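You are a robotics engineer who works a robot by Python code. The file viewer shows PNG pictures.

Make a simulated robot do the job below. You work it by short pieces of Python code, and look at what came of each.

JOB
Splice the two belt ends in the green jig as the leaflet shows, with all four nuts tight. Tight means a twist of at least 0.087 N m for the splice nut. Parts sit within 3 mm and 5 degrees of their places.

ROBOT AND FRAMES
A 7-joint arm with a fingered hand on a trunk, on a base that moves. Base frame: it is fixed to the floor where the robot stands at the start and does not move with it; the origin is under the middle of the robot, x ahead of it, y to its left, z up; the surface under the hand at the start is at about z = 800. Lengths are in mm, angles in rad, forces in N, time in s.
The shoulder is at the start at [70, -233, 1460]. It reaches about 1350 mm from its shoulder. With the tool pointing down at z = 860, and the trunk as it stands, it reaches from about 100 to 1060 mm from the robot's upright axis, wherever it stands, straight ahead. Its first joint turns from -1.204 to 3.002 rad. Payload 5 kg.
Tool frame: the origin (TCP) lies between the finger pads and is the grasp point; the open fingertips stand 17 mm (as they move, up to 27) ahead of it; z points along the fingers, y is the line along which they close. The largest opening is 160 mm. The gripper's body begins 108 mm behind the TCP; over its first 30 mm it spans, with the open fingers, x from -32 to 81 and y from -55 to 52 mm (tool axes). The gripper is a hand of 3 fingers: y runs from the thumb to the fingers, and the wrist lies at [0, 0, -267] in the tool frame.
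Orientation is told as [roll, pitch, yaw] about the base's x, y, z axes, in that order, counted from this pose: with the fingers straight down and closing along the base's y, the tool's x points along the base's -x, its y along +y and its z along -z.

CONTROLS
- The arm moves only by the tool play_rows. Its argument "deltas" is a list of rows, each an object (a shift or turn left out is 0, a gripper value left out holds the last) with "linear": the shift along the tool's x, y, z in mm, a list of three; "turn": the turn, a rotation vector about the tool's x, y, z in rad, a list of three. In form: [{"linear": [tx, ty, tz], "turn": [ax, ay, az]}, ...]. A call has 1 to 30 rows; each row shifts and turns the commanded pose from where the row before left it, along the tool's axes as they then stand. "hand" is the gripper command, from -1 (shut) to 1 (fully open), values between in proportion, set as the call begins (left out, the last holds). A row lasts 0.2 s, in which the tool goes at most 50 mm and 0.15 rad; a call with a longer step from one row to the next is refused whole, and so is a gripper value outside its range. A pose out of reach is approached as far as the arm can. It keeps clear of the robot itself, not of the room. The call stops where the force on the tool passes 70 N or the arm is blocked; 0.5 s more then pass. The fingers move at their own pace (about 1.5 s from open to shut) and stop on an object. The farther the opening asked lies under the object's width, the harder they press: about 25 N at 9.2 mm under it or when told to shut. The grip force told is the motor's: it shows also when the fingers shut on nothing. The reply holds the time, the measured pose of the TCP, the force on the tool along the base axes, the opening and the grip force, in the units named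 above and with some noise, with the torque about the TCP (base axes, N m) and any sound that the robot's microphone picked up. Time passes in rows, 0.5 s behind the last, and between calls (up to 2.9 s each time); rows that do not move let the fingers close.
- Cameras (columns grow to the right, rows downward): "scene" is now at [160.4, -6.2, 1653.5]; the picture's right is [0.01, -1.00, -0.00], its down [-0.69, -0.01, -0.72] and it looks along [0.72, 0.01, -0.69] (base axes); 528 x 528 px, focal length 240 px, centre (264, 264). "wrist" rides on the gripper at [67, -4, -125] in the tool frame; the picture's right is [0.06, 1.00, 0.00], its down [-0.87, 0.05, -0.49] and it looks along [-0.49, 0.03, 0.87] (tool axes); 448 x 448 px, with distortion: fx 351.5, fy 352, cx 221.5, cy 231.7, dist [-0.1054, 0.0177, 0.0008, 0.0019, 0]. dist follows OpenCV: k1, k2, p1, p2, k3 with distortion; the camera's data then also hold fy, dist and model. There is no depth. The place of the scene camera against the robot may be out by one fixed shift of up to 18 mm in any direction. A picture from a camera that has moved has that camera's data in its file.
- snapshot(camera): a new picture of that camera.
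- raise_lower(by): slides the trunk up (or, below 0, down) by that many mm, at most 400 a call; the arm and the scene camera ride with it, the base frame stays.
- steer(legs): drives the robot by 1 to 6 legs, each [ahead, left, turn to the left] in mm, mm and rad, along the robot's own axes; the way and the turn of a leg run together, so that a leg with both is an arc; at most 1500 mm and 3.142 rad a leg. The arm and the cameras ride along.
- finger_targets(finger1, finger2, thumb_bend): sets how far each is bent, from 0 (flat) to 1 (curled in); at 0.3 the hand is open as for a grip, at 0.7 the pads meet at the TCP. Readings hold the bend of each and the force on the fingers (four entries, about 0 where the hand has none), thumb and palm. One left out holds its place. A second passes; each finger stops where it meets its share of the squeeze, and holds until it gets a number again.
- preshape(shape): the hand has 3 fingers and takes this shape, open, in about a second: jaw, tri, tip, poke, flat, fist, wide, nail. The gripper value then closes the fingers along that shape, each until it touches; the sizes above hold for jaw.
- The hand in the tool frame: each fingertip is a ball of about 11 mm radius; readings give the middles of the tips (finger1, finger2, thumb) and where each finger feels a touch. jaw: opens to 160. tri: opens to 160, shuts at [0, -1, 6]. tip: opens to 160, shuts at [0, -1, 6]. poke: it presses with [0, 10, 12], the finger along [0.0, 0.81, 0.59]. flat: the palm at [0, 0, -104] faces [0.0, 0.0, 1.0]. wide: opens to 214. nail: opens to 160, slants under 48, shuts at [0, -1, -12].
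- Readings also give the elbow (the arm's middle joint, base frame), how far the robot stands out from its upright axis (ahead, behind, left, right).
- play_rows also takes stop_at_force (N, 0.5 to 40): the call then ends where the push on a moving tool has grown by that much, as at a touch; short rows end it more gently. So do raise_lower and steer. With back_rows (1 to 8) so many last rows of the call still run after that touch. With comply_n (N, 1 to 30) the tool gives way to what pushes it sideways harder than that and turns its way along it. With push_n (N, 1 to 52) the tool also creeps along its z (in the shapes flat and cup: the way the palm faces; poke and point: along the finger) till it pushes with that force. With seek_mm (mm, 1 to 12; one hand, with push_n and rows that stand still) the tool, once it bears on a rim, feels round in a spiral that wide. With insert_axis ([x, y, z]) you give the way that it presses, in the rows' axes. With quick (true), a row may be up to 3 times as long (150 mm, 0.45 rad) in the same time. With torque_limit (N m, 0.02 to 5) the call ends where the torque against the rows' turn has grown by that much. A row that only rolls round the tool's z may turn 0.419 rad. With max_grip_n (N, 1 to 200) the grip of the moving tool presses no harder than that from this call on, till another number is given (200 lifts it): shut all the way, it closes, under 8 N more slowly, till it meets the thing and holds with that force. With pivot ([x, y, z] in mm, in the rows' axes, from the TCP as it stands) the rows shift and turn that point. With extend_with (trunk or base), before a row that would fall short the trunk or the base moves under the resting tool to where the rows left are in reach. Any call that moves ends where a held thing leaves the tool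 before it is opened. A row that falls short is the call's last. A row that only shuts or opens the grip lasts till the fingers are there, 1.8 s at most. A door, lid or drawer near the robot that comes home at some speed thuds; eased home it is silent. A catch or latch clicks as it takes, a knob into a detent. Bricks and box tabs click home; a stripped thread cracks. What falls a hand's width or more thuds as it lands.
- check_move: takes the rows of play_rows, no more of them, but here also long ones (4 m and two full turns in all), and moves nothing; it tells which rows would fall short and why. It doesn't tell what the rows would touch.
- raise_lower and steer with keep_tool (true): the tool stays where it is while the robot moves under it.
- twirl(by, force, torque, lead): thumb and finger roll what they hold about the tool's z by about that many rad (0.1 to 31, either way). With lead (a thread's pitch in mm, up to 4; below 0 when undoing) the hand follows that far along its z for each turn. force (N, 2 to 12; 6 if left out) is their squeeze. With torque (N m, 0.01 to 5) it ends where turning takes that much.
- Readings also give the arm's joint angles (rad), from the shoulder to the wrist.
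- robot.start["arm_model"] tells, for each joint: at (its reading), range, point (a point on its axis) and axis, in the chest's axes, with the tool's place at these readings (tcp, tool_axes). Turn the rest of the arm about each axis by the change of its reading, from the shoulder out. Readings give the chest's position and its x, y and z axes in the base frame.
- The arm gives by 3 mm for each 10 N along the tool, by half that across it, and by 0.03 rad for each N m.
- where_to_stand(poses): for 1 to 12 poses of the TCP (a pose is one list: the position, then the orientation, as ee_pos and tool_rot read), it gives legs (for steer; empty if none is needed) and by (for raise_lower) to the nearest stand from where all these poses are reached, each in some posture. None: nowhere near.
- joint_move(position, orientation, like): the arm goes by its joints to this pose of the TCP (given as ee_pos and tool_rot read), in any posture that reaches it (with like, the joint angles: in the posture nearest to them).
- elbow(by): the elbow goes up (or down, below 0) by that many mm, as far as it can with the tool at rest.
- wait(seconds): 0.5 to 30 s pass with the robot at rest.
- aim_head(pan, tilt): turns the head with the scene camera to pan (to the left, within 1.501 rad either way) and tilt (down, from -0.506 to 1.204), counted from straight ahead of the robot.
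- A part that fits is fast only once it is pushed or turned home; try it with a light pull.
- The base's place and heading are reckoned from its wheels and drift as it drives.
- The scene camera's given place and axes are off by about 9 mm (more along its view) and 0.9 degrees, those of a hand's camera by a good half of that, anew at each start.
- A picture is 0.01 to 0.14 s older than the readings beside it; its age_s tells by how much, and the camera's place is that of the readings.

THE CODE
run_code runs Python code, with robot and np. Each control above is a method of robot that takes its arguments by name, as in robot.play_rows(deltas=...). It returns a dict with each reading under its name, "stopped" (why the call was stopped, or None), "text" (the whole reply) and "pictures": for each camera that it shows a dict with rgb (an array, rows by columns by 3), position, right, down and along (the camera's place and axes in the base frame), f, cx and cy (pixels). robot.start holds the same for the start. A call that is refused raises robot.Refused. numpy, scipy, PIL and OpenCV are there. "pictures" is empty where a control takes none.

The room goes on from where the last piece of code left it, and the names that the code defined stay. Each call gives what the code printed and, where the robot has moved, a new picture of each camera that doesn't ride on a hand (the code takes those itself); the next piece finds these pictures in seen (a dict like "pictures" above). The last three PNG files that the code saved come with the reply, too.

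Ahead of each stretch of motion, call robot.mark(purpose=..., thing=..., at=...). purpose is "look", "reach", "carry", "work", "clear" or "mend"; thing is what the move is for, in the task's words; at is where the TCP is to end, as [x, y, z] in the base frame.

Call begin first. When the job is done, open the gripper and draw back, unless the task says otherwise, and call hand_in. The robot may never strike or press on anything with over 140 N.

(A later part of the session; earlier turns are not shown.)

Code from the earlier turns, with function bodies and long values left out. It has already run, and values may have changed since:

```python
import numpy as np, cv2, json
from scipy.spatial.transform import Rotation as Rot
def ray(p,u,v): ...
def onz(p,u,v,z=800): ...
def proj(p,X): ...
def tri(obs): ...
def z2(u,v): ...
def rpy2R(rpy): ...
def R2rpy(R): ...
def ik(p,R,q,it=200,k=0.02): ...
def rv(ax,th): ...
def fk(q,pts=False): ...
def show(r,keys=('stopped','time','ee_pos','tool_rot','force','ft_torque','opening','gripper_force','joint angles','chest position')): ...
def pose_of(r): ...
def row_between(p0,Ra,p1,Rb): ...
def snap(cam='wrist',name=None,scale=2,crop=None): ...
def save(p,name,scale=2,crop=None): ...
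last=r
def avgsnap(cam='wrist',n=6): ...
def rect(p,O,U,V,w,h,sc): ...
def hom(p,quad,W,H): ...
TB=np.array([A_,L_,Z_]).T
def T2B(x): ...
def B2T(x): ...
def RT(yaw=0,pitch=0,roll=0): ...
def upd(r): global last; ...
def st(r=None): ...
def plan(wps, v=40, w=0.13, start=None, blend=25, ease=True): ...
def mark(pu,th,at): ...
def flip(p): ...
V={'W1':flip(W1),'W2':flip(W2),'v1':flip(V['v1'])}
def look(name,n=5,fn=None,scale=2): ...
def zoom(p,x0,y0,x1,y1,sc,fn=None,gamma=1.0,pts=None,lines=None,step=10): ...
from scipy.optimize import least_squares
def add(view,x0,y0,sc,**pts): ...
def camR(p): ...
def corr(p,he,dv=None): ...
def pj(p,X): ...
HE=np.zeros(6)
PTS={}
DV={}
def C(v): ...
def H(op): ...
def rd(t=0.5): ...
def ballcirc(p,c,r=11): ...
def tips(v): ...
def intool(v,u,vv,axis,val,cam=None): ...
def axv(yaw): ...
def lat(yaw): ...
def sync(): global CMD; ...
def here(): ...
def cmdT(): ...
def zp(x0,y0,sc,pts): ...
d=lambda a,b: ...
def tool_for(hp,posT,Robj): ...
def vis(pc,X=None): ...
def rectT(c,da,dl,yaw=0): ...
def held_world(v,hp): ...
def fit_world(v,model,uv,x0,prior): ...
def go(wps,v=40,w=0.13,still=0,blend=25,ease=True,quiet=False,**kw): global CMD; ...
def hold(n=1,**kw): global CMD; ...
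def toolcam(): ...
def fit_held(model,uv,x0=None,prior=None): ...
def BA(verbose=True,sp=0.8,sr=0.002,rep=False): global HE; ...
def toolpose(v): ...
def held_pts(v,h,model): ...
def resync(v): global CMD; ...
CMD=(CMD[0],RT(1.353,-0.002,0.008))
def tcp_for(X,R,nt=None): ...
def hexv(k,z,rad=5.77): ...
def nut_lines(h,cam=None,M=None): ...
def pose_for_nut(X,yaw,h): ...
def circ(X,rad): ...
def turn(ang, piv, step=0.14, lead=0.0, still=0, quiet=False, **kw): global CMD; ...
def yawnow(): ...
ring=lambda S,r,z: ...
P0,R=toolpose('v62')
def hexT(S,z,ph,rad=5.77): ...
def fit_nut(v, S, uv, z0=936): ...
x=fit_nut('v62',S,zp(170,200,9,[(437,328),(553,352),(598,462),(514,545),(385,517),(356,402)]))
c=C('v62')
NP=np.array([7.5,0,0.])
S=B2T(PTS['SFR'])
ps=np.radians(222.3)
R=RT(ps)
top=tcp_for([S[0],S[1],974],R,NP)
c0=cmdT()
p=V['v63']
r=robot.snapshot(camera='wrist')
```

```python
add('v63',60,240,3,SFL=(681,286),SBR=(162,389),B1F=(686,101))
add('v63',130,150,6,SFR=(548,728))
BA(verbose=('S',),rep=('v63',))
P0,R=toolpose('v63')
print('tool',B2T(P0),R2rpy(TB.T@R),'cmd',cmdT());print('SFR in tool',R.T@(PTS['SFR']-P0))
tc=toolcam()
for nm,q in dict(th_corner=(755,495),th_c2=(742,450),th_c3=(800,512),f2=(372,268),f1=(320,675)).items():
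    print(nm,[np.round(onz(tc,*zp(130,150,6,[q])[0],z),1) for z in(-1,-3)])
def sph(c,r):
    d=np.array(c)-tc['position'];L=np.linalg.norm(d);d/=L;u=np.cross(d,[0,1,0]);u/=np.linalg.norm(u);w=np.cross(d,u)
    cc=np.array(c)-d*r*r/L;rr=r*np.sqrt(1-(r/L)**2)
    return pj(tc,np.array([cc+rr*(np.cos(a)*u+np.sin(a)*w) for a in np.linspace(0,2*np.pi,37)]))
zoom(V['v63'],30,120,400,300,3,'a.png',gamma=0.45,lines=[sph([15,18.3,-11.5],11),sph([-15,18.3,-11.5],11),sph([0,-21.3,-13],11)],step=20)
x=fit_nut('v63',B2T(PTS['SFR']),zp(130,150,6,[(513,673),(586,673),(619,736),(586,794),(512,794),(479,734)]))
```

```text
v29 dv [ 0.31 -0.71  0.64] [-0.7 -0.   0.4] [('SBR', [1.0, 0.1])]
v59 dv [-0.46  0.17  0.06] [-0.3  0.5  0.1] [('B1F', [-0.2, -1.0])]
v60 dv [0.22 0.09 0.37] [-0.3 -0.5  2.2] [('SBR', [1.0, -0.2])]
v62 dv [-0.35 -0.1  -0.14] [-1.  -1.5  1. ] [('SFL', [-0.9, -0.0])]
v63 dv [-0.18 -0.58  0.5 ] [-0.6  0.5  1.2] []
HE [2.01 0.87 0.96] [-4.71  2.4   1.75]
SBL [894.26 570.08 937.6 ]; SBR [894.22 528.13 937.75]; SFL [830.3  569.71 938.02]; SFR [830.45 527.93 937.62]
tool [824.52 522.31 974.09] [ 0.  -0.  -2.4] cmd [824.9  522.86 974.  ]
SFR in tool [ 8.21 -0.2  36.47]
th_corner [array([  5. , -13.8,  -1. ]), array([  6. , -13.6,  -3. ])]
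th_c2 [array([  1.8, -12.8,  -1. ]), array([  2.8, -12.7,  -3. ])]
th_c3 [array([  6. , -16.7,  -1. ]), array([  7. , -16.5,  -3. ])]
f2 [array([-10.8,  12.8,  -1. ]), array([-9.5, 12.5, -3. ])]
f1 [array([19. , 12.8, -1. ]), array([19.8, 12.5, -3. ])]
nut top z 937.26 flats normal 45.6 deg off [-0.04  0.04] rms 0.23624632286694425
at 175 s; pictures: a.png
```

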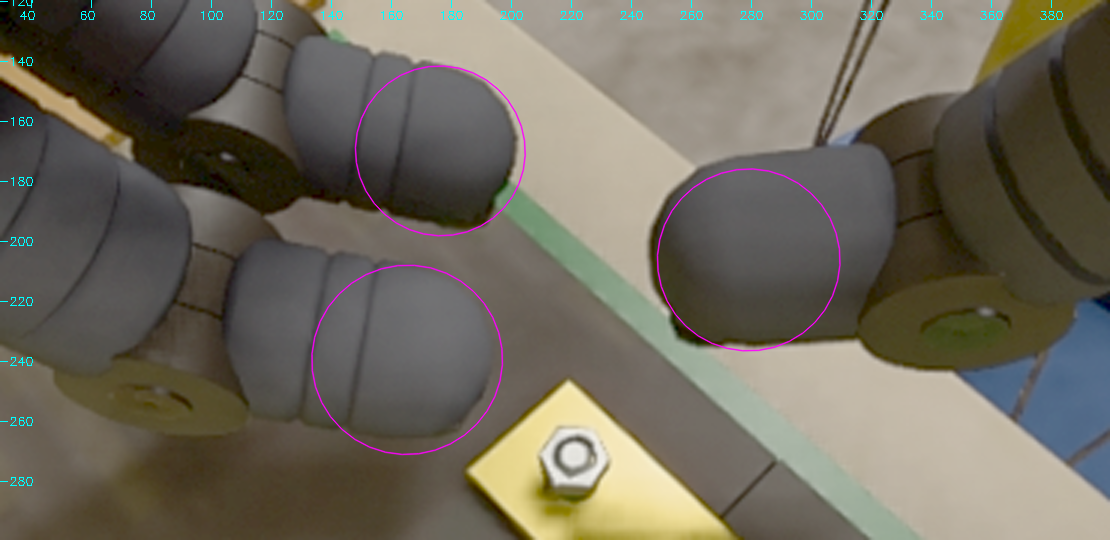

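```python
NP=np.array([7.5,-1.0,0.]);S=B2T(PTS['SFR'])
R=RT(np.radians(224))
resync('v63')
tgt=tcp_for([S[0],S[1],933.5],R,NP)
mark('reach','splice nut',tgt)
go([(tgt+np.array([0,0,12]),R),(tgt,R)],v=30,blend=6,still=1)
p=look('v64',6)
zoom(p,170,190,270,290,9,'b.png',gamma=0.6)
zoom(p,0,150,340,448,3,'a.png',gamma=0.7,step=50)
```

```text
cmd [824.9  522.86 974.  ] [0.0, 0.0, -2.403] seen [824.52 522.31 974.09] [0.001, -0.001, -2.402]
t 175.9 stop None | T [824.24 520.31 932.6 ] rpy [0.002, 0.002, -2.378] | F [ 0.32  0.01 -0.5 ] M [0.01 0.01 0.  ] | open 17.7 grip 0.1 | q [ 1.62  0.24 -2.2   1.95 -0.98 -0.17 -2.27] | chest z 1528.5
    finger forces: [0.0, 0.0, 0.1, 0.0, 0.1, 0.0]
    fingertips: [[15.7, 19.4, -11.5], [-15.5, 19.4, -12.4], [-0.1, -20.9, -12.8]]
    joints allow a turn about the tool's z of: [5.411, -0.873]
at 176 s; pictures: scene, b.png, a.png
```

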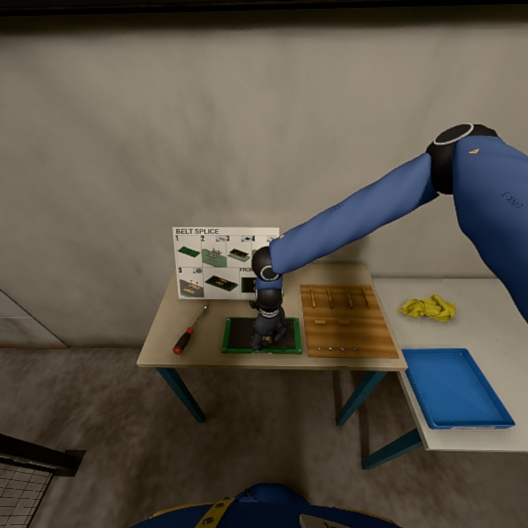

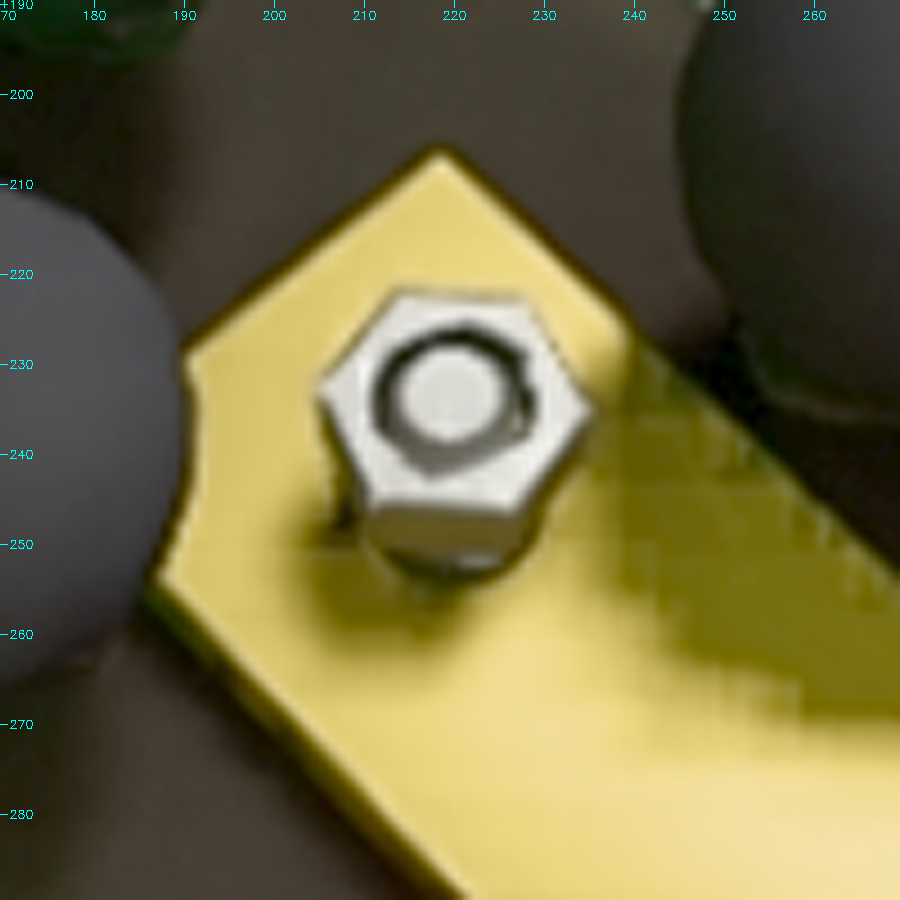

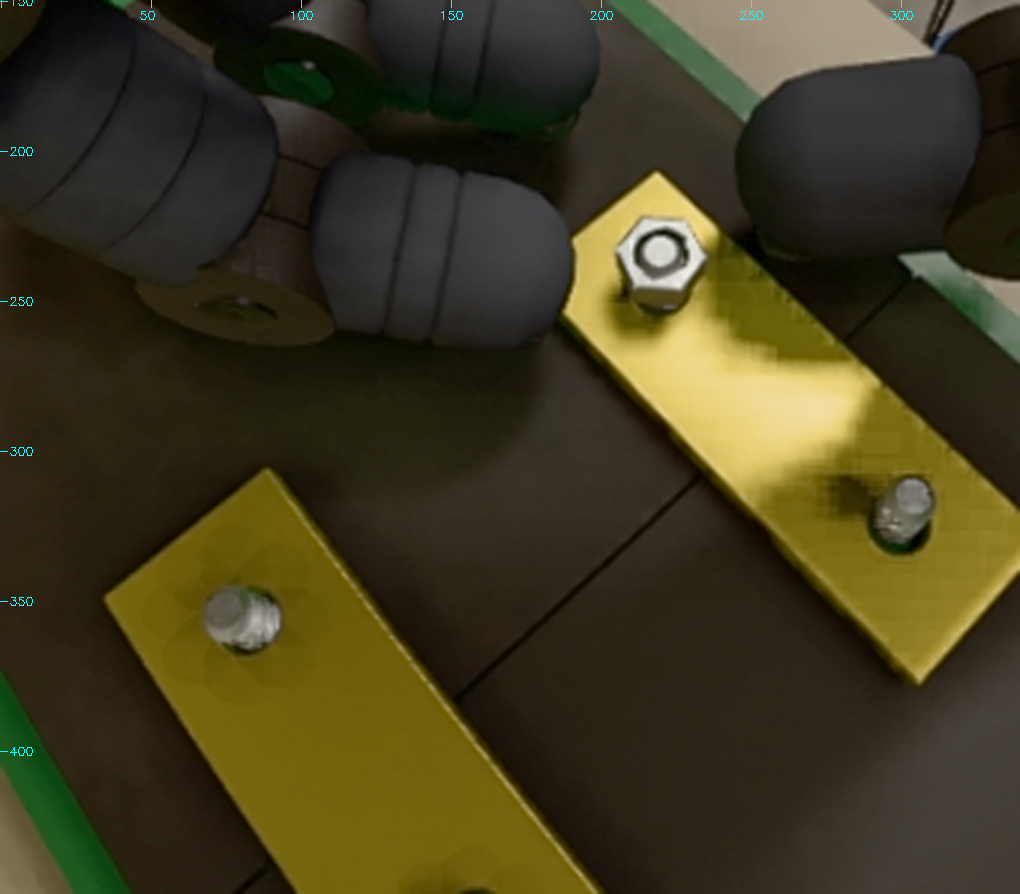

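```python
add('v64',0,150,3,SFL=(914,494),SBR=(224,603),B1F=(915,277))
add('v64',170,190,9,SFR=(451,395))
BA(verbose=('S',),rep=('v64',))
P0,R=toolpose('v64')
print('tool',B2T(P0),R2rpy(TB.T@R),'cmd',cmdT());print('SFR in tool',R.T@(PTS['SFR']-P0))
x=fit_nut('v64',B2T(PTS['SFR']),zp(170,190,9,[(396,290),(528,298),(594,409),(516,508),(371,500),(317,388)]))
# knuckle discs: side face centre and rim
tc=toolcam()
def onx(cam,u,v,xx):
    a=onz(cam,u,v,0);d=a-cam['position'];return cam['position']+d*(xx-cam['position'][0])/d[0]
for xx in (25,26,27): print('f1',xx,[np.round(onx(tc,*q,xx),1) for q in zp(0,150,3,[(237,308),(135,283),(334,328),(270,347)])])
for xx in (11,12,13): print('th',xx,[np.round(onx(tc,*q,xx),1) for q in zp(30,120,3,[(968,327),(860,325),(1076,312),(955,370)])])
for xx in (-5,-4,-3): print('f2',xx,[np.round(onx(tc,*q,xx),1) for q in zp(0,150,3,[(298,82),(213,55),(385,108),(340,126)])])
```

```text
v29 dv [ 0.35 -0.69  0.63] [-0.7 -0.   0.3] [('SBR', [0.9, 0.2]), ('SFL', [-0.9, -0.1])]
v31 dv [ 0.13  0.45 -0.17] [0.1 1.6 0. ] [('SFL', [-0.9, 0.2])]
v60 dv [0.22 0.17 0.38] [-0.2 -0.7  1.9] [('SBR', [0.9, -0.2])]
v64 dv [-0.15 -1.03  0.35] [-1.5  2.3  3.7] [('B1F', [-0.0, -0.9])]
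HE [2.   0.87 0.96] [-4.46  2.43  1.74]
SBL [894.28 570.14 937.6 ]; SBR [894.22 528.16 937.78]; SFL [830.3  569.79 938.02]; SFR [830.47 527.99 937.58]
tool [824.85 522.21 932.87] [ 0.   -0.   -2.37] cmd [825.75 522.   933.5 ]
SFR in tool [ 8.05 -0.23 -4.72]
nut top z 937.03 flats normal 43.3 deg off [-0.01 -0.01] rms 0.21921008941676054
f1 25 [array([ 25. ,  44.3, -19.2]), array([ 25. ,  53.7, -24.3]), array([ 25. ,  34.7, -15.2]), array([25. , 44.7, -7.6])]
f1 26 [array([ 26. ,  43.1, -21.7]), array([ 26. ,  52.3, -26.7]), array([ 26. ,  33.7, -17.8]), array([ 26. ,  43.5, -10.4])]
f1 27 [array([ 27. ,  41.9, -24.3]), array([ 27. ,  50.8, -29.1]), array([ 27. ,  32.7, -20.4]), array([ 27. ,  42.2, -13.2])]
th 11 [array([ 11. , -45.2, -19.3]), array([ 11. , -33.1, -18.4]), array([ 11. , -55.7, -24. ]), array([ 11. , -47.1,  -8.1])]
th 12 [array([ 12. , -44.4, -21.2]), array([ 12. , -32.6, -20.3]), array([ 12. , -54.8, -25.8]), array([ 12. , -46.4, -10.1])]
th 13 [array([ 13. , -43.7, -23. ]), array([ 13. , -32.1, -22.2]), array([ 13. , -53.9, -27.6]), array([ 13. , -45.6, -12.2])]
f2 -5 [array([ -5. ,  44.8, -18.9]), array([ -5. ,  53.8, -23.7]), array([ -5. ,  35.1, -14. ]), array([-5. , 42.2, -9.3])]
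f2 -4 [array([ -4. ,  44.1, -20.3]), array([ -4. ,  52.9, -25.1]), array([ -4. ,  34.5, -15.5]), array([ -4. ,  41.5, -10.9])]
f2 -3 [array([ -3. ,  43.4, -21.8]), array([ -3. ,  52.1, -26.5]), array([ -3. ,  33.9, -17.1]), array([ -3. ,  40.9, -12.4])]
at 176 s; pictures: none, as the robot has not moved
```

```python
mark('reach','splice nut',cmdT())
hold(1,hand=-1,max_grip_n=8)
p=look('v65',6)
zoom(p,170,190,270,290,9,'b.png',gamma=0.6)
zoom(p,0,150,340,448,3,'a.png',gamma=0.7,step=50)
```

```text
t 177.3 stop None | T [824.69 520.27 932.6 ] rpy [0.002, 0.003, -2.378] | F [-0.35  0.08  0.  ] M [-0.01  0.02  0.03] | open 1.7 grip 3.7 | q [ 1.62  0.24 -2.2   1.95 -0.98 -0.17 -2.27] | chest z 1528.5
    mean force: [-0.05, 0.1, 0.16]
    finger forces: [3.4, 0.1, 0.0, 0.0, 3.3, 0.0]
    fingertips: [[15.3, 12.3, -11.0], [-15.3, 8.9, -13.6], [0.6, -14.2, -12.1]]
    touch: [[9.5, 4.5, -1.2], -, [6.6, -5.7, -1.7]]
    joints allow a turn about the tool's z of: [5.411, -0.873]
at 177 s; pictures: scene, b.png, a.png
```

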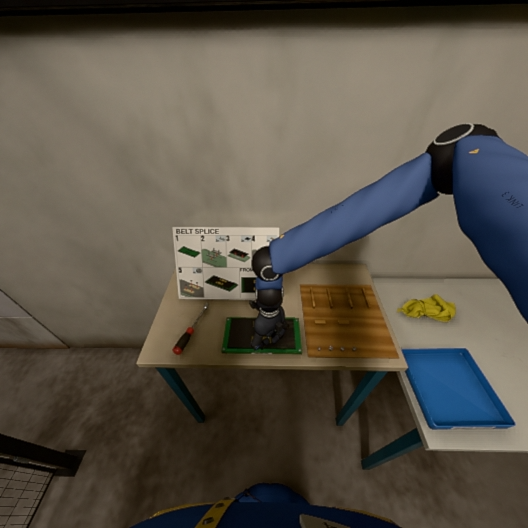

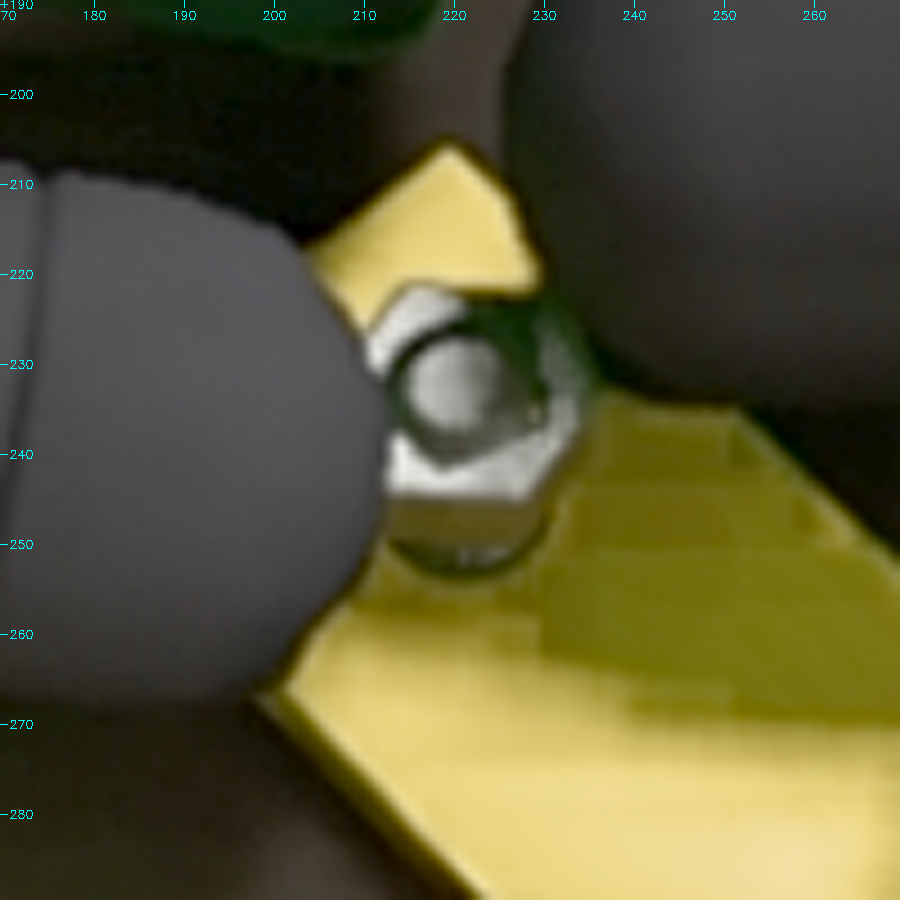

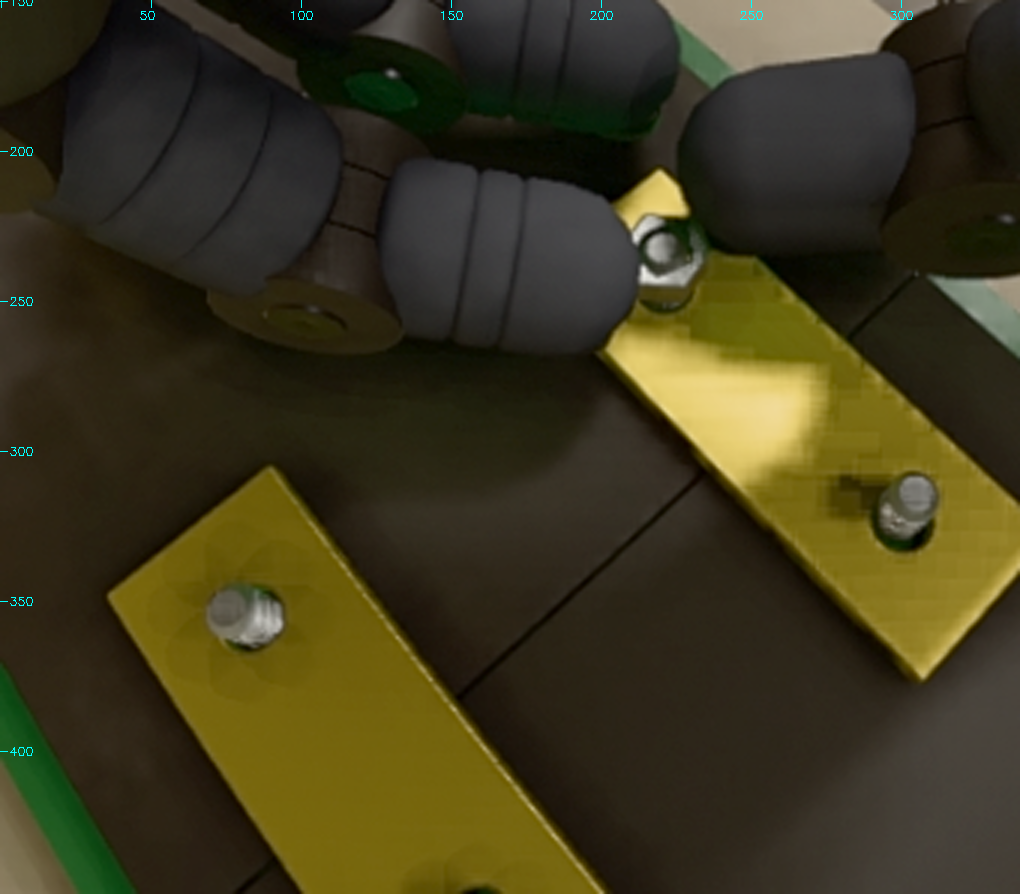

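```python
PIV=np.array([7.8,-0.6,0.])
mark('work','splice nut',tcp_for([S[0],S[1],933],RT(np.radians(104)),PIV))
r=turn(np.radians(120),PIV,step=0.14,push_n=2,torque_limit=0.1,still=2)
p=look('v66',6)
zoom(p,170,190,270,290,9,'b.png',gamma=0.6)
zoom(p,0,0,448,448,2,'a.png',gamma=0.7,step=50)
```

```text
t 180.9 stop None | T [828.45 533.54 933.  ] rpy [0.0, 0.002, 1.81] | F [1.24 2.39 2.1 ] M [-0.04  0.03  0.  ] | open 0.7 grip 7.9 | q [ 1.44  0.32 -1.94  1.9  -1.23 -0.26 -0.24] | chest z 1528.5
    mean force: [1.74, 1.62, 2.32]
    finger forces: [5.8, 0.0, 0.0, 0.0, 7.9, 0.0]
    fingertips: [[15.3, 12.3, -11.0], [-15.4, 7.2, -14.2], [-0.2, -13.4, -12.9]]
    touch: [[8.7, 5.0, -1.1], -, [6.6, -5.0, -2.3]]
    joints allow a turn about the tool's z of: [3.316, -2.967]
at 181 s; pictures: scene, b.png, a.png
```

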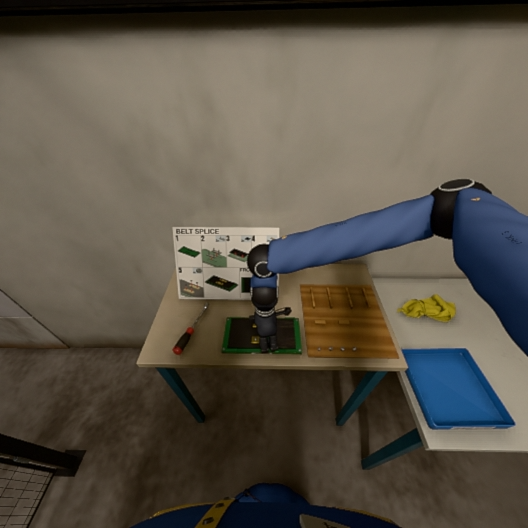

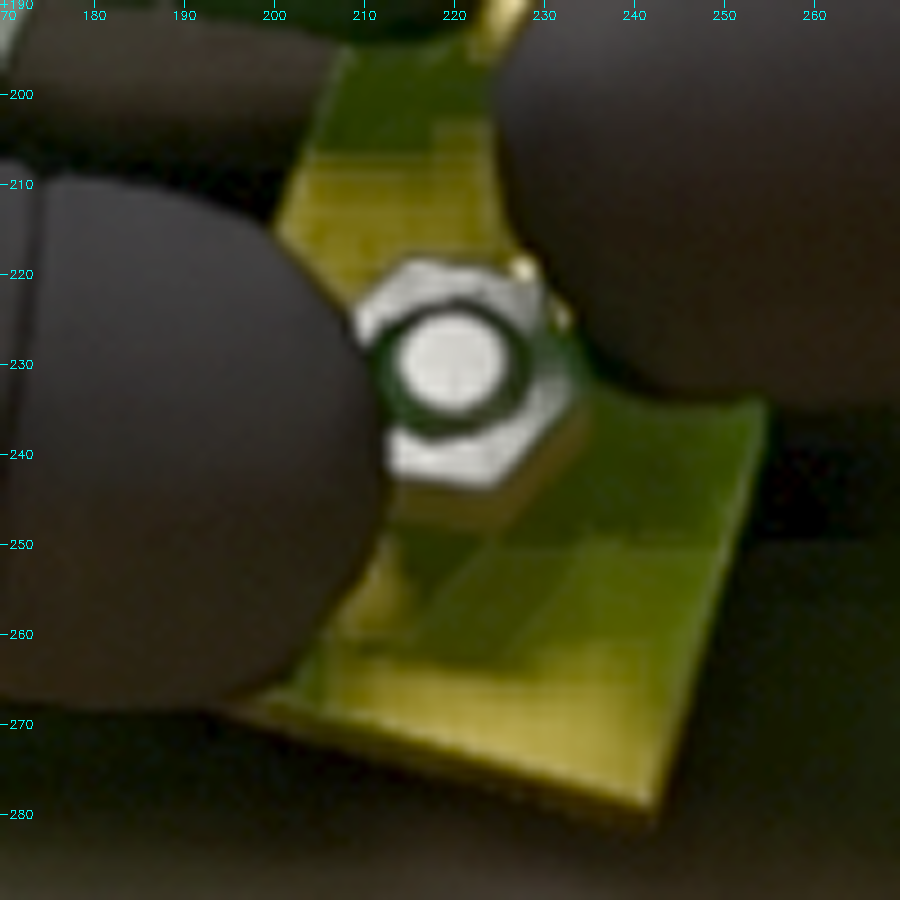

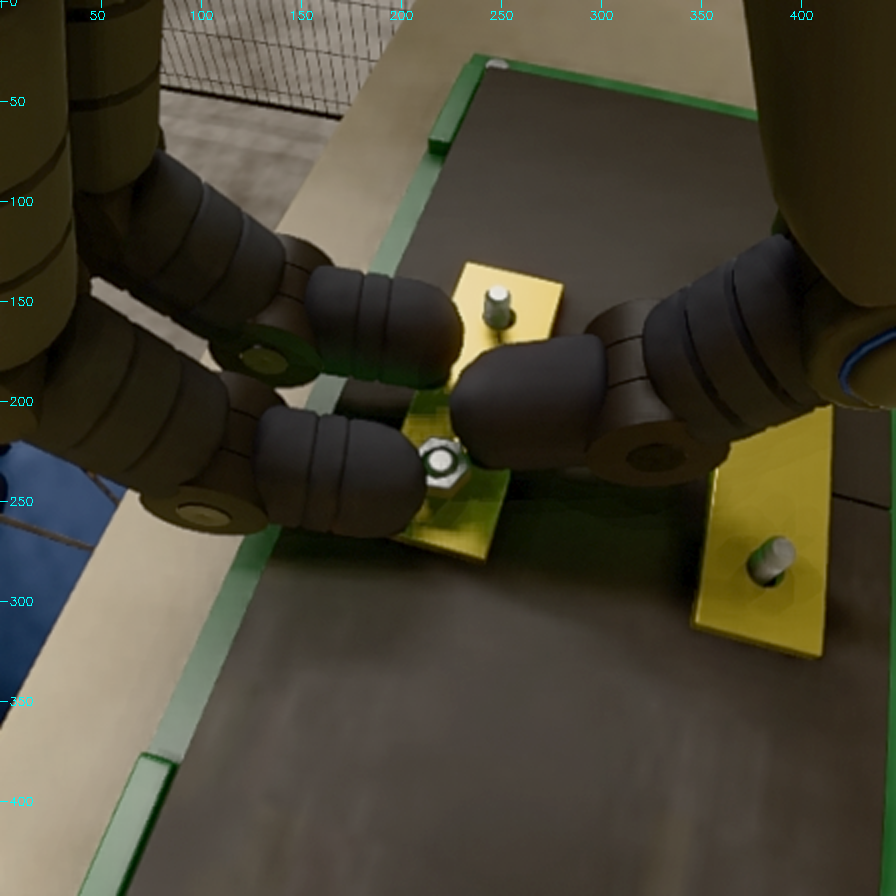

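```python
mark('work','splice nut',tcp_for([S[0],S[1],932.5],RT(np.radians(-56)),PIV))
r=turn(np.radians(160),PIV,step=0.14,push_n=2,torque_limit=0.1,still=2)
p=look('v67',6)
zoom(p,170,190,270,290,9,'b.png',gamma=0.6)
zoom(p,0,0,448,448,2,'a.png',gamma=0.7,step=50)
```

```text
t 185.8 stop None | T [835.46 520.9  930.4 ] rpy [0.003, 0.0, -0.982] | F [ 1.38  2.01 -0.6 ] M [-0.04 -0.04 -0.05] | open 0.0 grip 7.2 | q [ 1.23  0.39 -1.66  1.88 -1.46 -0.37  2.47] | chest z 1528.0
    mean force: [-0.22, 0.84, 1.96]
    finger forces: [3.1, 0.0, 0.1, 0.0, 2.5, 0.0]
    fingertips: [[15.3, 11.1, -10.6], [-15.0, 7.3, -12.9], [-0.2, -13.4, -12.9]]
    touch: [[9.2, 3.1, -1.7], -, [4.3, -4.7, -4.1]]
    joints allow a turn about the tool's z of: [0.524, -5.585]
at 186 s; pictures: scene, b.png, a.png
```

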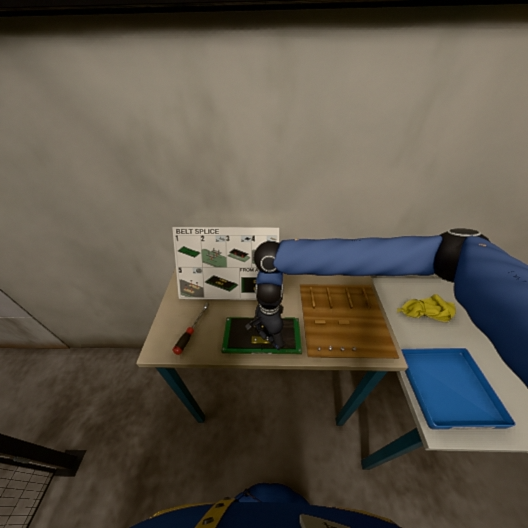

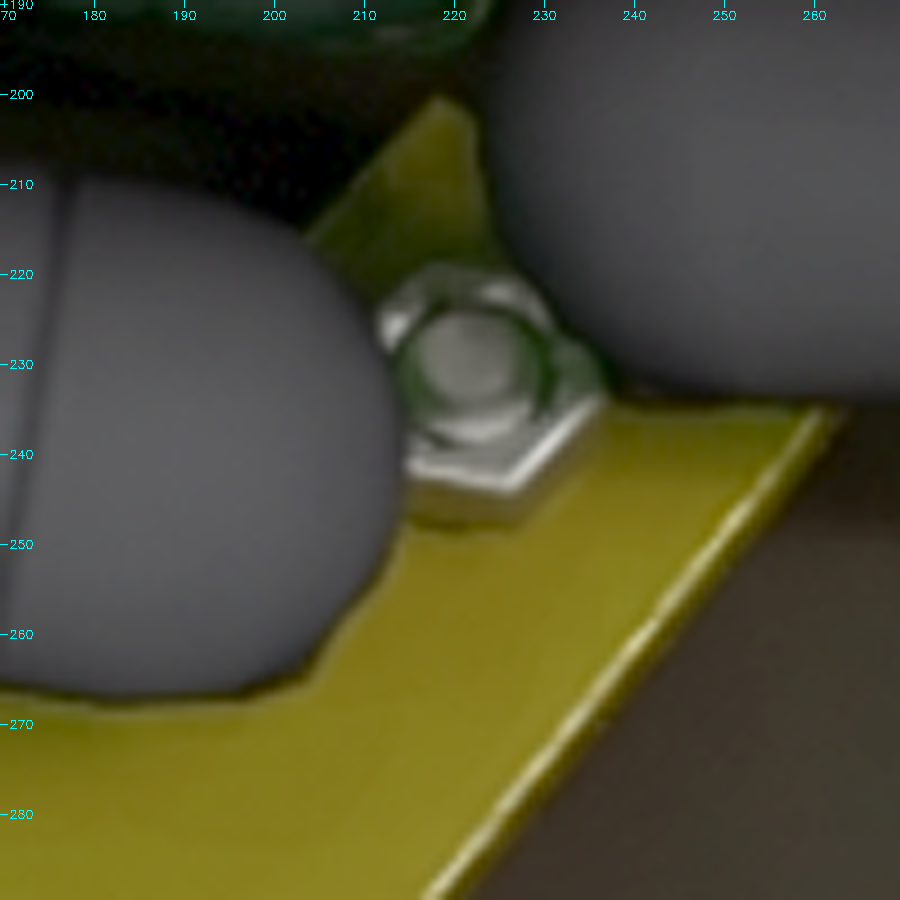

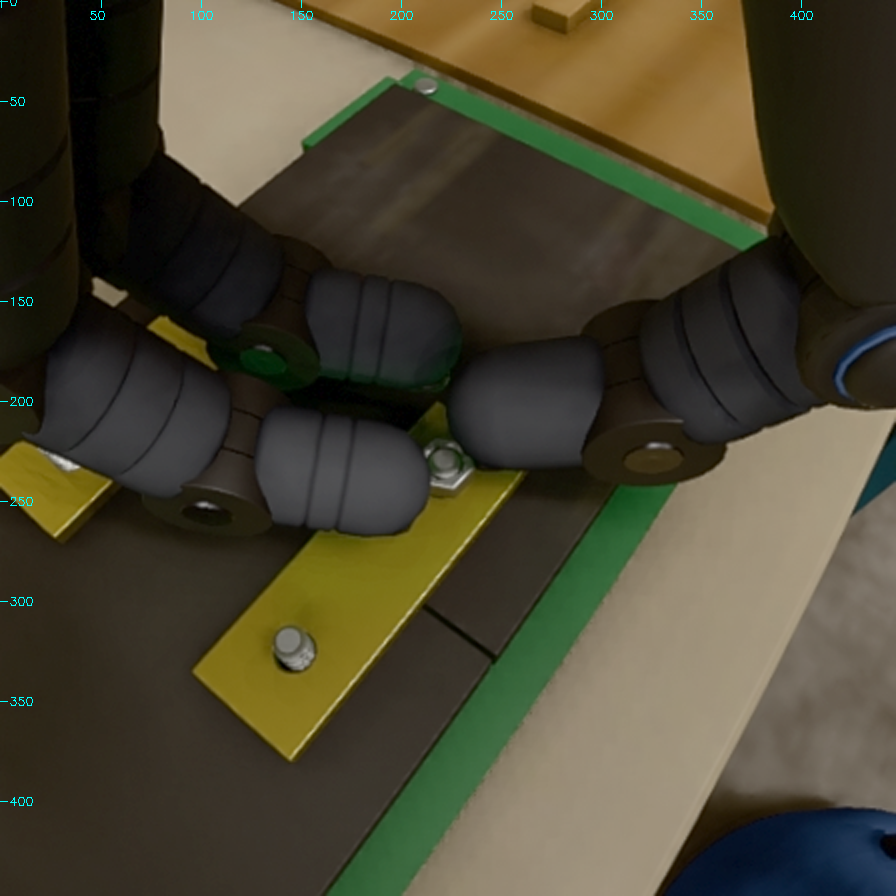

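```python
REF=['SFR','SFL','SBR','SBL','B1F','B1B','sF','sB','sFL','sBL']
def pred(v,sc=2):
    c=corr(V[v],HE,DV.get(v));print({k:tuple(np.round((pj(c,PTS[k][None])[0]+.5)*sc-.5).astype(int).tolist()) for k in REF if np.all(np.abs(pj(c,PTS[k][None])[0]-224)<224)})
pred('v66');pred('v67')
add('v66',0,0,2,SFL=(497,294),SBR=(782,549),sFL=(497,65));add('v66',170,190,9,SFR=(452,360))
add('v67',0,0,2,SFL=(289,639),B1F=(494,660),sB=(426,86));add('v67',170,190,9,SFR=(470,358))
BA(verbose=('S',),rep=('v66','v67'))
for v in('v66','v67'):
    P0,R=toolpose(v);print('tool',B2T(P0),R2rpy(TB.T@R),'cmd',cmdT());print('SFR in tool',R.T@(PTS['SFR']-P0))
x=fit_nut('v66',B2T(PTS['SFR']),zp(170,190,9,[(412,258),(535,270),(585,385),(495,487)]))
x=fit_nut('v67',B2T(PTS['SFR']),zp(170,190,9,[(432,262),(610,400),(514,494)]))
c=C('v67');S=B2T(PTS['SFR'])
zoom(V['v67'],190,200,260,270,12,'b.png',gamma=0.6,lines=[pj(c,hexT(S,x[0],x[1])),pj(c,hexT(S,x[0]-5,x[1]))])
```

```text
{'SFR': (435, 459), 'SFL': (494, 291), 'SBR': (777, 552), 'SBL': (792, 365), 'B1F': (347, 372), 'B1B': (887, 513), 'sFL': (494, 67), 'sBL': (861, 146)}
{'SFR': (436, 460), 'SFL': (280, 642), 'SBR': (200, 299), 'SBL': (43, 436), 'B1F': (487, 662), 'B1B': (72, 340), 'sF': (772, 254), 'sB': (422, 85)}
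v29 dv [ 0.39 -0.74  0.63] [-0.6 -0.1  0.4] [('SBR', [0.9, 0.1]), ('SFL', [-0.9, -0.1])]
v60 dv [0.14 0.13 0.37] [-0.2 -0.7  1.9] [('SBR', [0.9, -0.2])]
v66 dv [-0.59 -0.24  0.18] [-1.8  1.8 -1.1] [('SFL', [0.4, -1.7])]
v67 dv [0.71 1.11 0.48] [-0.2 -0.6  0.6] []
HE [1.93 0.91 0.98] [-4.29  2.48  1.82]
SBL [894.25 570.07 937.62]; SBR [894.18 528.12 937.82]; SFL [830.29 569.71 938.  ]; SFR [830.45 527.93 937.54]
tool [828.71 534.9  931.34] [-0.    0.    1.81] cmd [835.8  521.72 930.4 ]
SFR in tool [ 7.21 -0.05 -6.17]
tool [835.17 522.19 930.88] [ 0.    0.   -0.98] cmd [835.8  521.72 930.4 ]
SFR in tool [ 7.4  -0.73 -6.66]
nut top z 936.59 flats normal 37.0 deg off [-0.08  0.02] rms 0.4144557550648707
nut top z 935.86 flats normal 55.2 deg off [-0.11 -0.1 ] rms 0.2207474851931883
at 186 s; pictures: b.png
```

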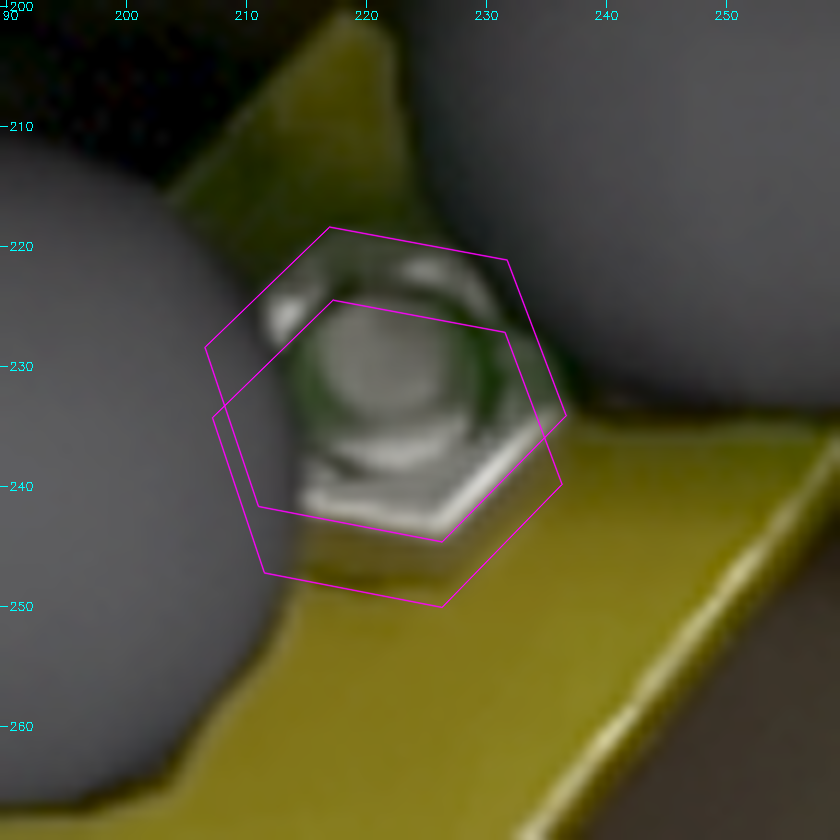

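```python
mark('work','splice nut',cmdT()+np.array([0,0,1.8]))
go((cmdT()+np.array([0,0,1.8]),CMD[1]),v=4,still=4,hand=-1,max_grip_n=20)
p=look('v68',6)
zoom(p,170,190,270,290,9,'b.png',gamma=0.6);print(last['bend'])
```

```text
t 187.0 stop None | T [835.08 519.91 931.1 ] rpy [0.002, -0.001, -0.981] | F [0.06 0.98 0.4 ] M [-0.01 -0.01 -0.01] | open 0.0 grip 4.7 | q [ 1.25  0.39 -1.69  1.88 -1.43 -0.36  2.47] | chest z 1529.5
    mean force: [-0.08, -0.07, -0.12]
    finger forces: [13.0, 0.0, 0.0, 0.1, 12.2, 0.1]
    fingertips: [[15.1, 9.9, -11.1], [-14.5, 5.1, -13.8], [0.1, -11.0, -12.1]]
    touch: [[11.6, 4.4, -4.0], -, [5.3, -4.0, -2.6]]
    joints allow a turn about the tool's z of: [0.524, -5.76]
[0.74, 0.76, 0.83]
at 187 s; pictures: scene, b.png
```

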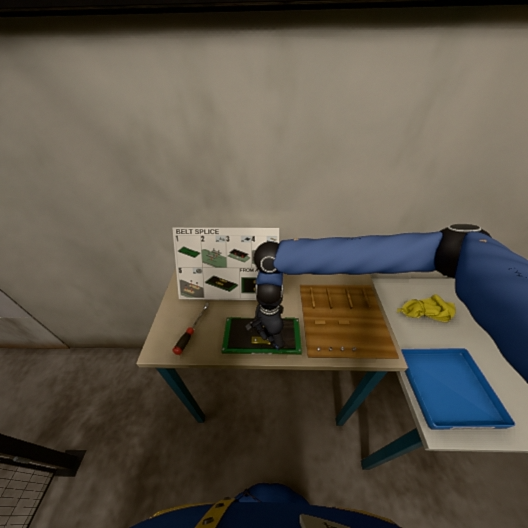

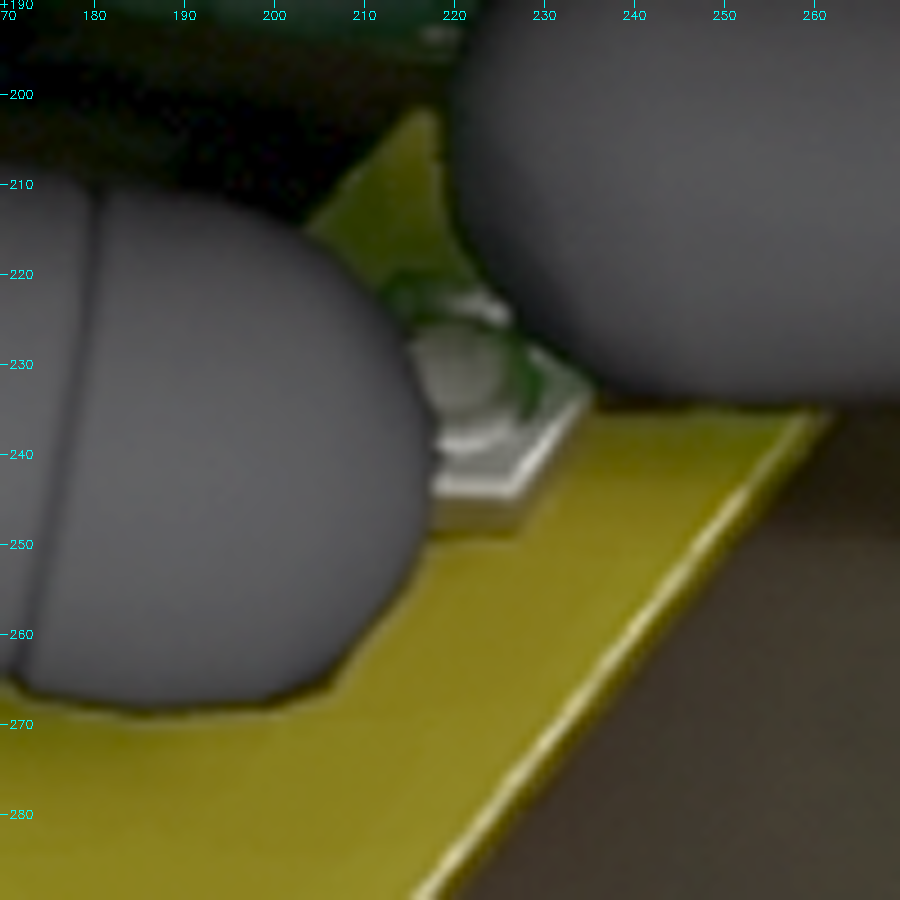

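```python
YAW=np.radians(-56.0)   # unwrapped commanded yaw
print(yawnow())
def prof(n,e=2):
    w=np.ones(n)
    for i in range(min(e,n//2)): w[i]=w[-1-i]=(i+1)/(e+1)
    return np.r_[0,np.cumsum(w)]/w.sum()
def arc(dy,shift=(0,0,0),bump=0,step=0.3,still=0,piv=None,quiet=False,e=2,**kw):
    # turn by dy (T yaw, +ccw) about the nut's axis; the axis point is shifted by 'shift' (T) on the way
    global CMD,YAW
    piv=PIV if piv is None else np.array(piv,float)
    p,R=CMD;c=p+R@piv;n=int(np.ceil(abs(dy)/step))+e;u=prof(n,e);sh=T2B(shift)-T2B([0,0,0])
    P=[];
    for t in u:
        Rt=Rot.from_rotvec([0,0,dy*t]).as_matrix()@R
        P.append((c+sh*t+np.array([0,0,bump*min(1,5*t,5*(1-t))])-Rt@piv,Rt))
    rows=[{'linear':(Ra.T@(b-a)).tolist(),'turn':Rot.from_matrix(Ra.T@Rb_).as_rotvec().tolist()} for (a,Ra),(b,Rb_) in zip(P[:-1],P[1:])]+[{'linear':[0,0,0]}]*still
    assert len(rows)<=30,len(rows)
    if step>0.149: kw['quick']=True
    r=upd(robot.play_rows(deltas=rows,**kw))
    a=dy;CMD=P[-1]
    if r['stopped']:
        m,Rm=pose_of(r);d=Rot.from_matrix(Rm@R.T).as_rotvec()[2];a=(d+np.pi-dy/2)%(2*np.pi)-np.pi+dy/2
        Rt=Rot.from_rotvec([0,0,a]).as_matrix()@R;CMD=(c+sh*a/dy-Rt@piv,Rt)
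    YAW+=a
    if not quiet: st(r);print('    yaw',round(np.degrees(YAW),1),'axis cmd',B2T(CMD[0]+CMD[1]@piv))
    return r
PIV=np.array([7.6,-0.6,0.])
print('axis cmd',B2T(CMD[0]+CMD[1]@PIV))
mark('work','splice nut',tcp_for([S[0],S[1],932.2],RT(np.radians(247)),PIV))
hold(1,hand=H(19),max_grip_n=8)
arc(np.radians(303),bump=2,step=0.33,still=1)
p=look('v69',6)
zoom(p,170,190,270,290,9,'b.png',gamma=0.6)
zoom(p,0,0,448,448,2,'a.png',gamma=0.7,step=50);pred('v69')
```

```text
-56.00000000000005
axis cmd [831.05 527.68 932.2 ]
t 188.6 stop None | T [835.02 519.78 931.5 ] rpy [0.002, -0.001, -0.981] | F [-0.61  0.2   0.1 ] M [-0.01 -0.    0.01] | open 18.8 grip 0.0 | q [ 1.25  0.39 -1.69  1.88 -1.43 -0.36  2.47] | chest z 1529.5
    mean force: [0.07, 0.0, -0.46]
    finger forces: [0.0, 0.1, 0.0, 0.0, 0.0, 0.1]
    fingertips: [[14.6, 20.6, -10.4], [-14.8, 19.8, -12.7], [-0.6, -22.0, -13.1]]
    joints allow a turn about the tool's z of: [0.524, -5.76]
t 192.9 stop None | T [828.24 517.65 931.2 ] rpy [0.003, 0.001, -1.97] | F [ 0.29 -0.21 -0.1 ] M [-0.03 -0.01  0.02] | open 18.9 grip 0.0 | q [ 1.65  0.23 -2.23  1.95 -0.95 -0.16 -2.67] | chest z 1528.3
    finger forces: [0.1, 0.1, 0.1, 0.0, 0.0, 0.1]
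    fingertips: [[14.6, 20.6, -10.4], [-14.8, 19.8, -12.7], [-0.6, -22.0, -13.1]]
    joints allow a turn about the tool's z of: [5.76, -0.349]
    yaw 247.0 axis cmd [831.05 527.68 932.2 ]
{'SFR': (437, 467), 'SFL': (524, 687), 'SBR': (93, 576), 'SBL': (128, 829), 'B1F': (608, 547), 'sF': (402, 152)}
at 193 s; pictures: scene, b.png, a.png
```

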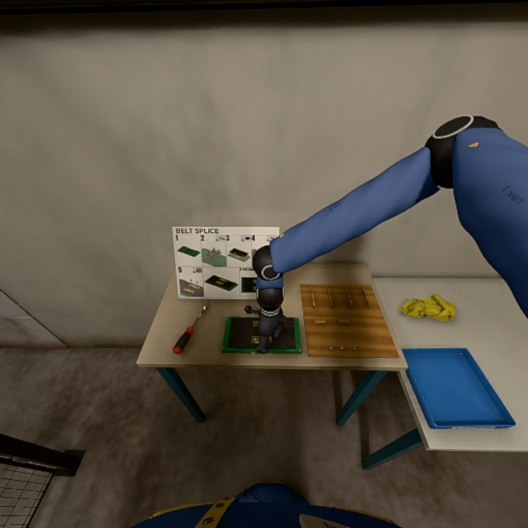

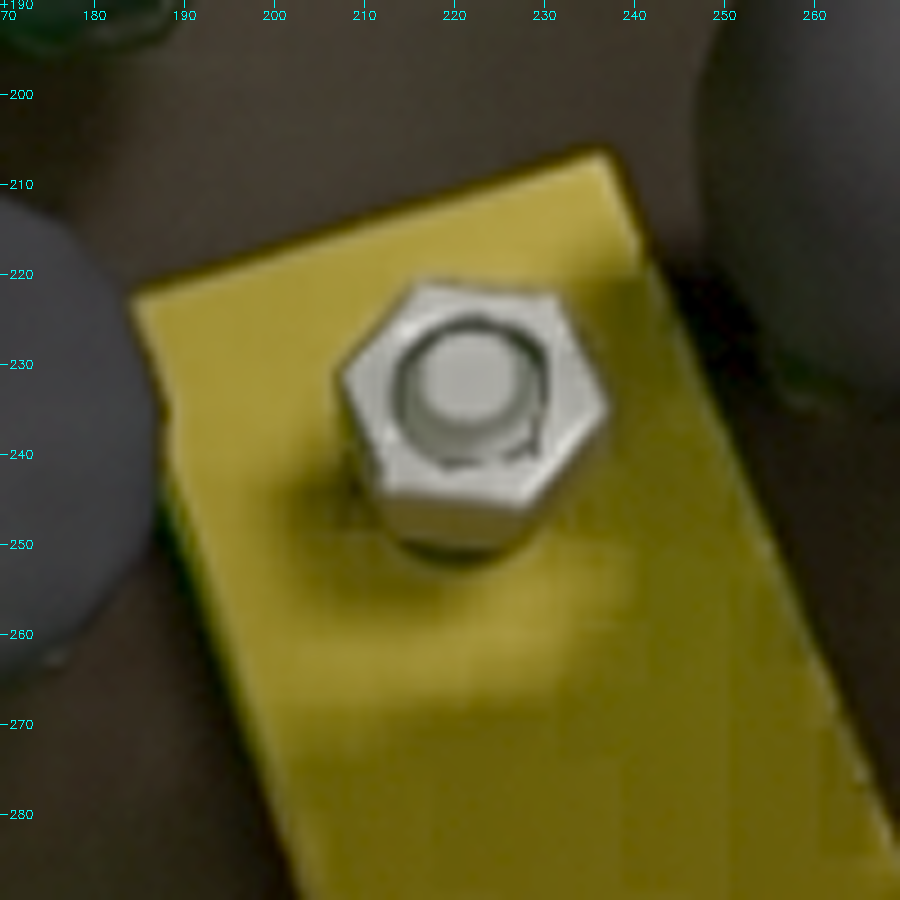

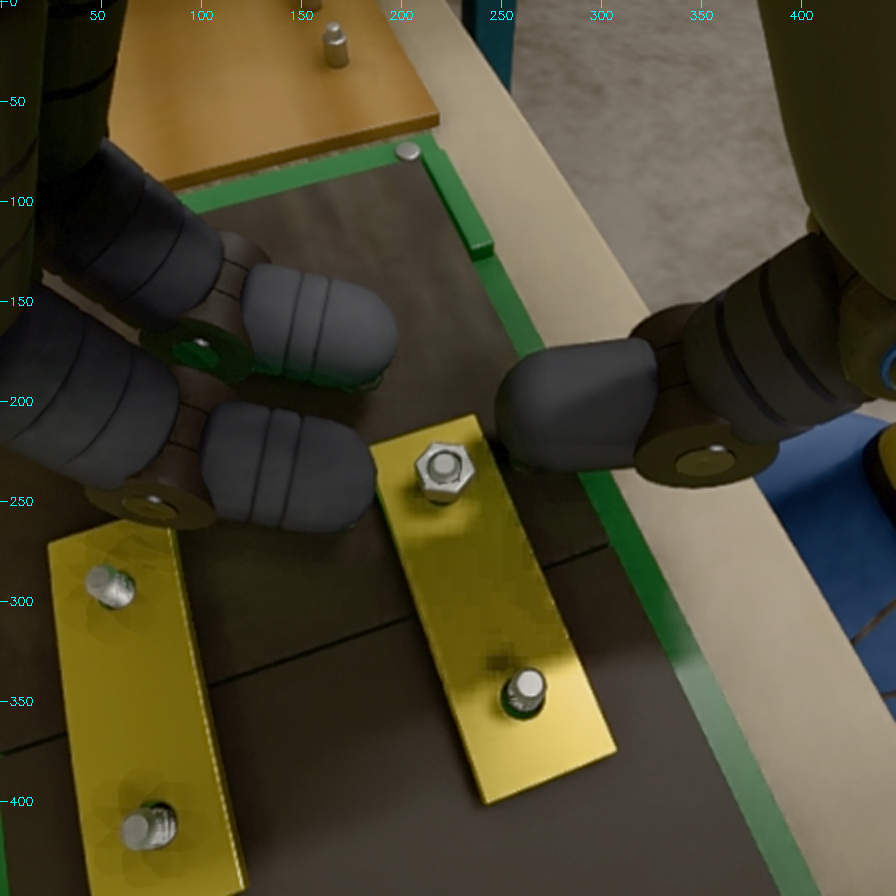

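```python
add('v69',0,0,2,SFL=(530,683),SBR=(98,577),SBL=(134,830),B1F=(611,544),sF=(407,151));add('v69',170,190,9,SFR=(468,377))
BA(verbose=('S',),rep=('v69',))
def rep(v,n):
    P0,R=toolpose(v);print('tool',B2T(P0),np.round(R2rpy(TB.T@R),3).tolist(),'cmd',cmdT(),n,'in tool',R.T@(PTS[n]-P0))
rep('v69','SFR')
x=fit_nut('v69',B2T(PTS['SFR']),zp(170,190,9,[(419,282),(557,292),(611,406),(526,507),(384,491),(338,377)]))
c=C('v69');S=B2T(PTS['SFR'])
zoom(V['v69'],190,200,260,270,12,'b.png',gamma=0.6,lines=[pj(c,hexT(S,x[0],x[1])),pj(c,hexT(S,x[0]-5,x[1])),pj(c,ring(S,1.9,S[2]))])
```

```text
v29 dv [ 0.36 -0.78  0.69] [-0.6 -0.2  0.6] [('SBR', [0.9, 0.1])]
v31 dv [ 0.14  0.36 -0.12] [0.2 1.3 0.3] [('SFL', [-0.9, 0.3])]
v60 dv [0.1  0.13 0.37] [-0.2 -0.6  2.4] [('SBR', [1.0, -0.2])]
v62 dv [-0.48 -0.06 -0.14] [-0.8 -1.6  1.1] [('SFL', [-0.9, -0.1])]
v64 dv [-0.31 -1.09  0.32] [-1.6  2.3  3.6] [('SBR', [0.2, 1.2])]
v66 dv [-0.57 -0.23  0.24] [-1.7  1.8 -1.2] [('SFL', [0.4, -1.7])]
v69 dv [ 0.87  0.04 -0.53] [-1.3 -1.4 -1.9] [('B1F', [1.3, 0.2]), ('SBR', [-0.1, -0.9])]
HE [1.93 0.95 1.11] [-4.18  2.12  1.66]
SBL [894.18 570.08 937.61]; SBR [894.12 528.16 937.79]; SFL [830.28 569.63 938.08]; SFR [830.43 527.91 937.61]
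tool [827.61 519.76 930.92] [0.004, -0.0, -1.975] cmd [828.64 520.45 932.2 ] SFR in tool [ 8.6  -0.58 -6.69]
nut top z 936.66 flats normal 3.1 deg off [-0.32  0.06] rms 0.3312157359389316
at 193 s; pictures: b.png
```

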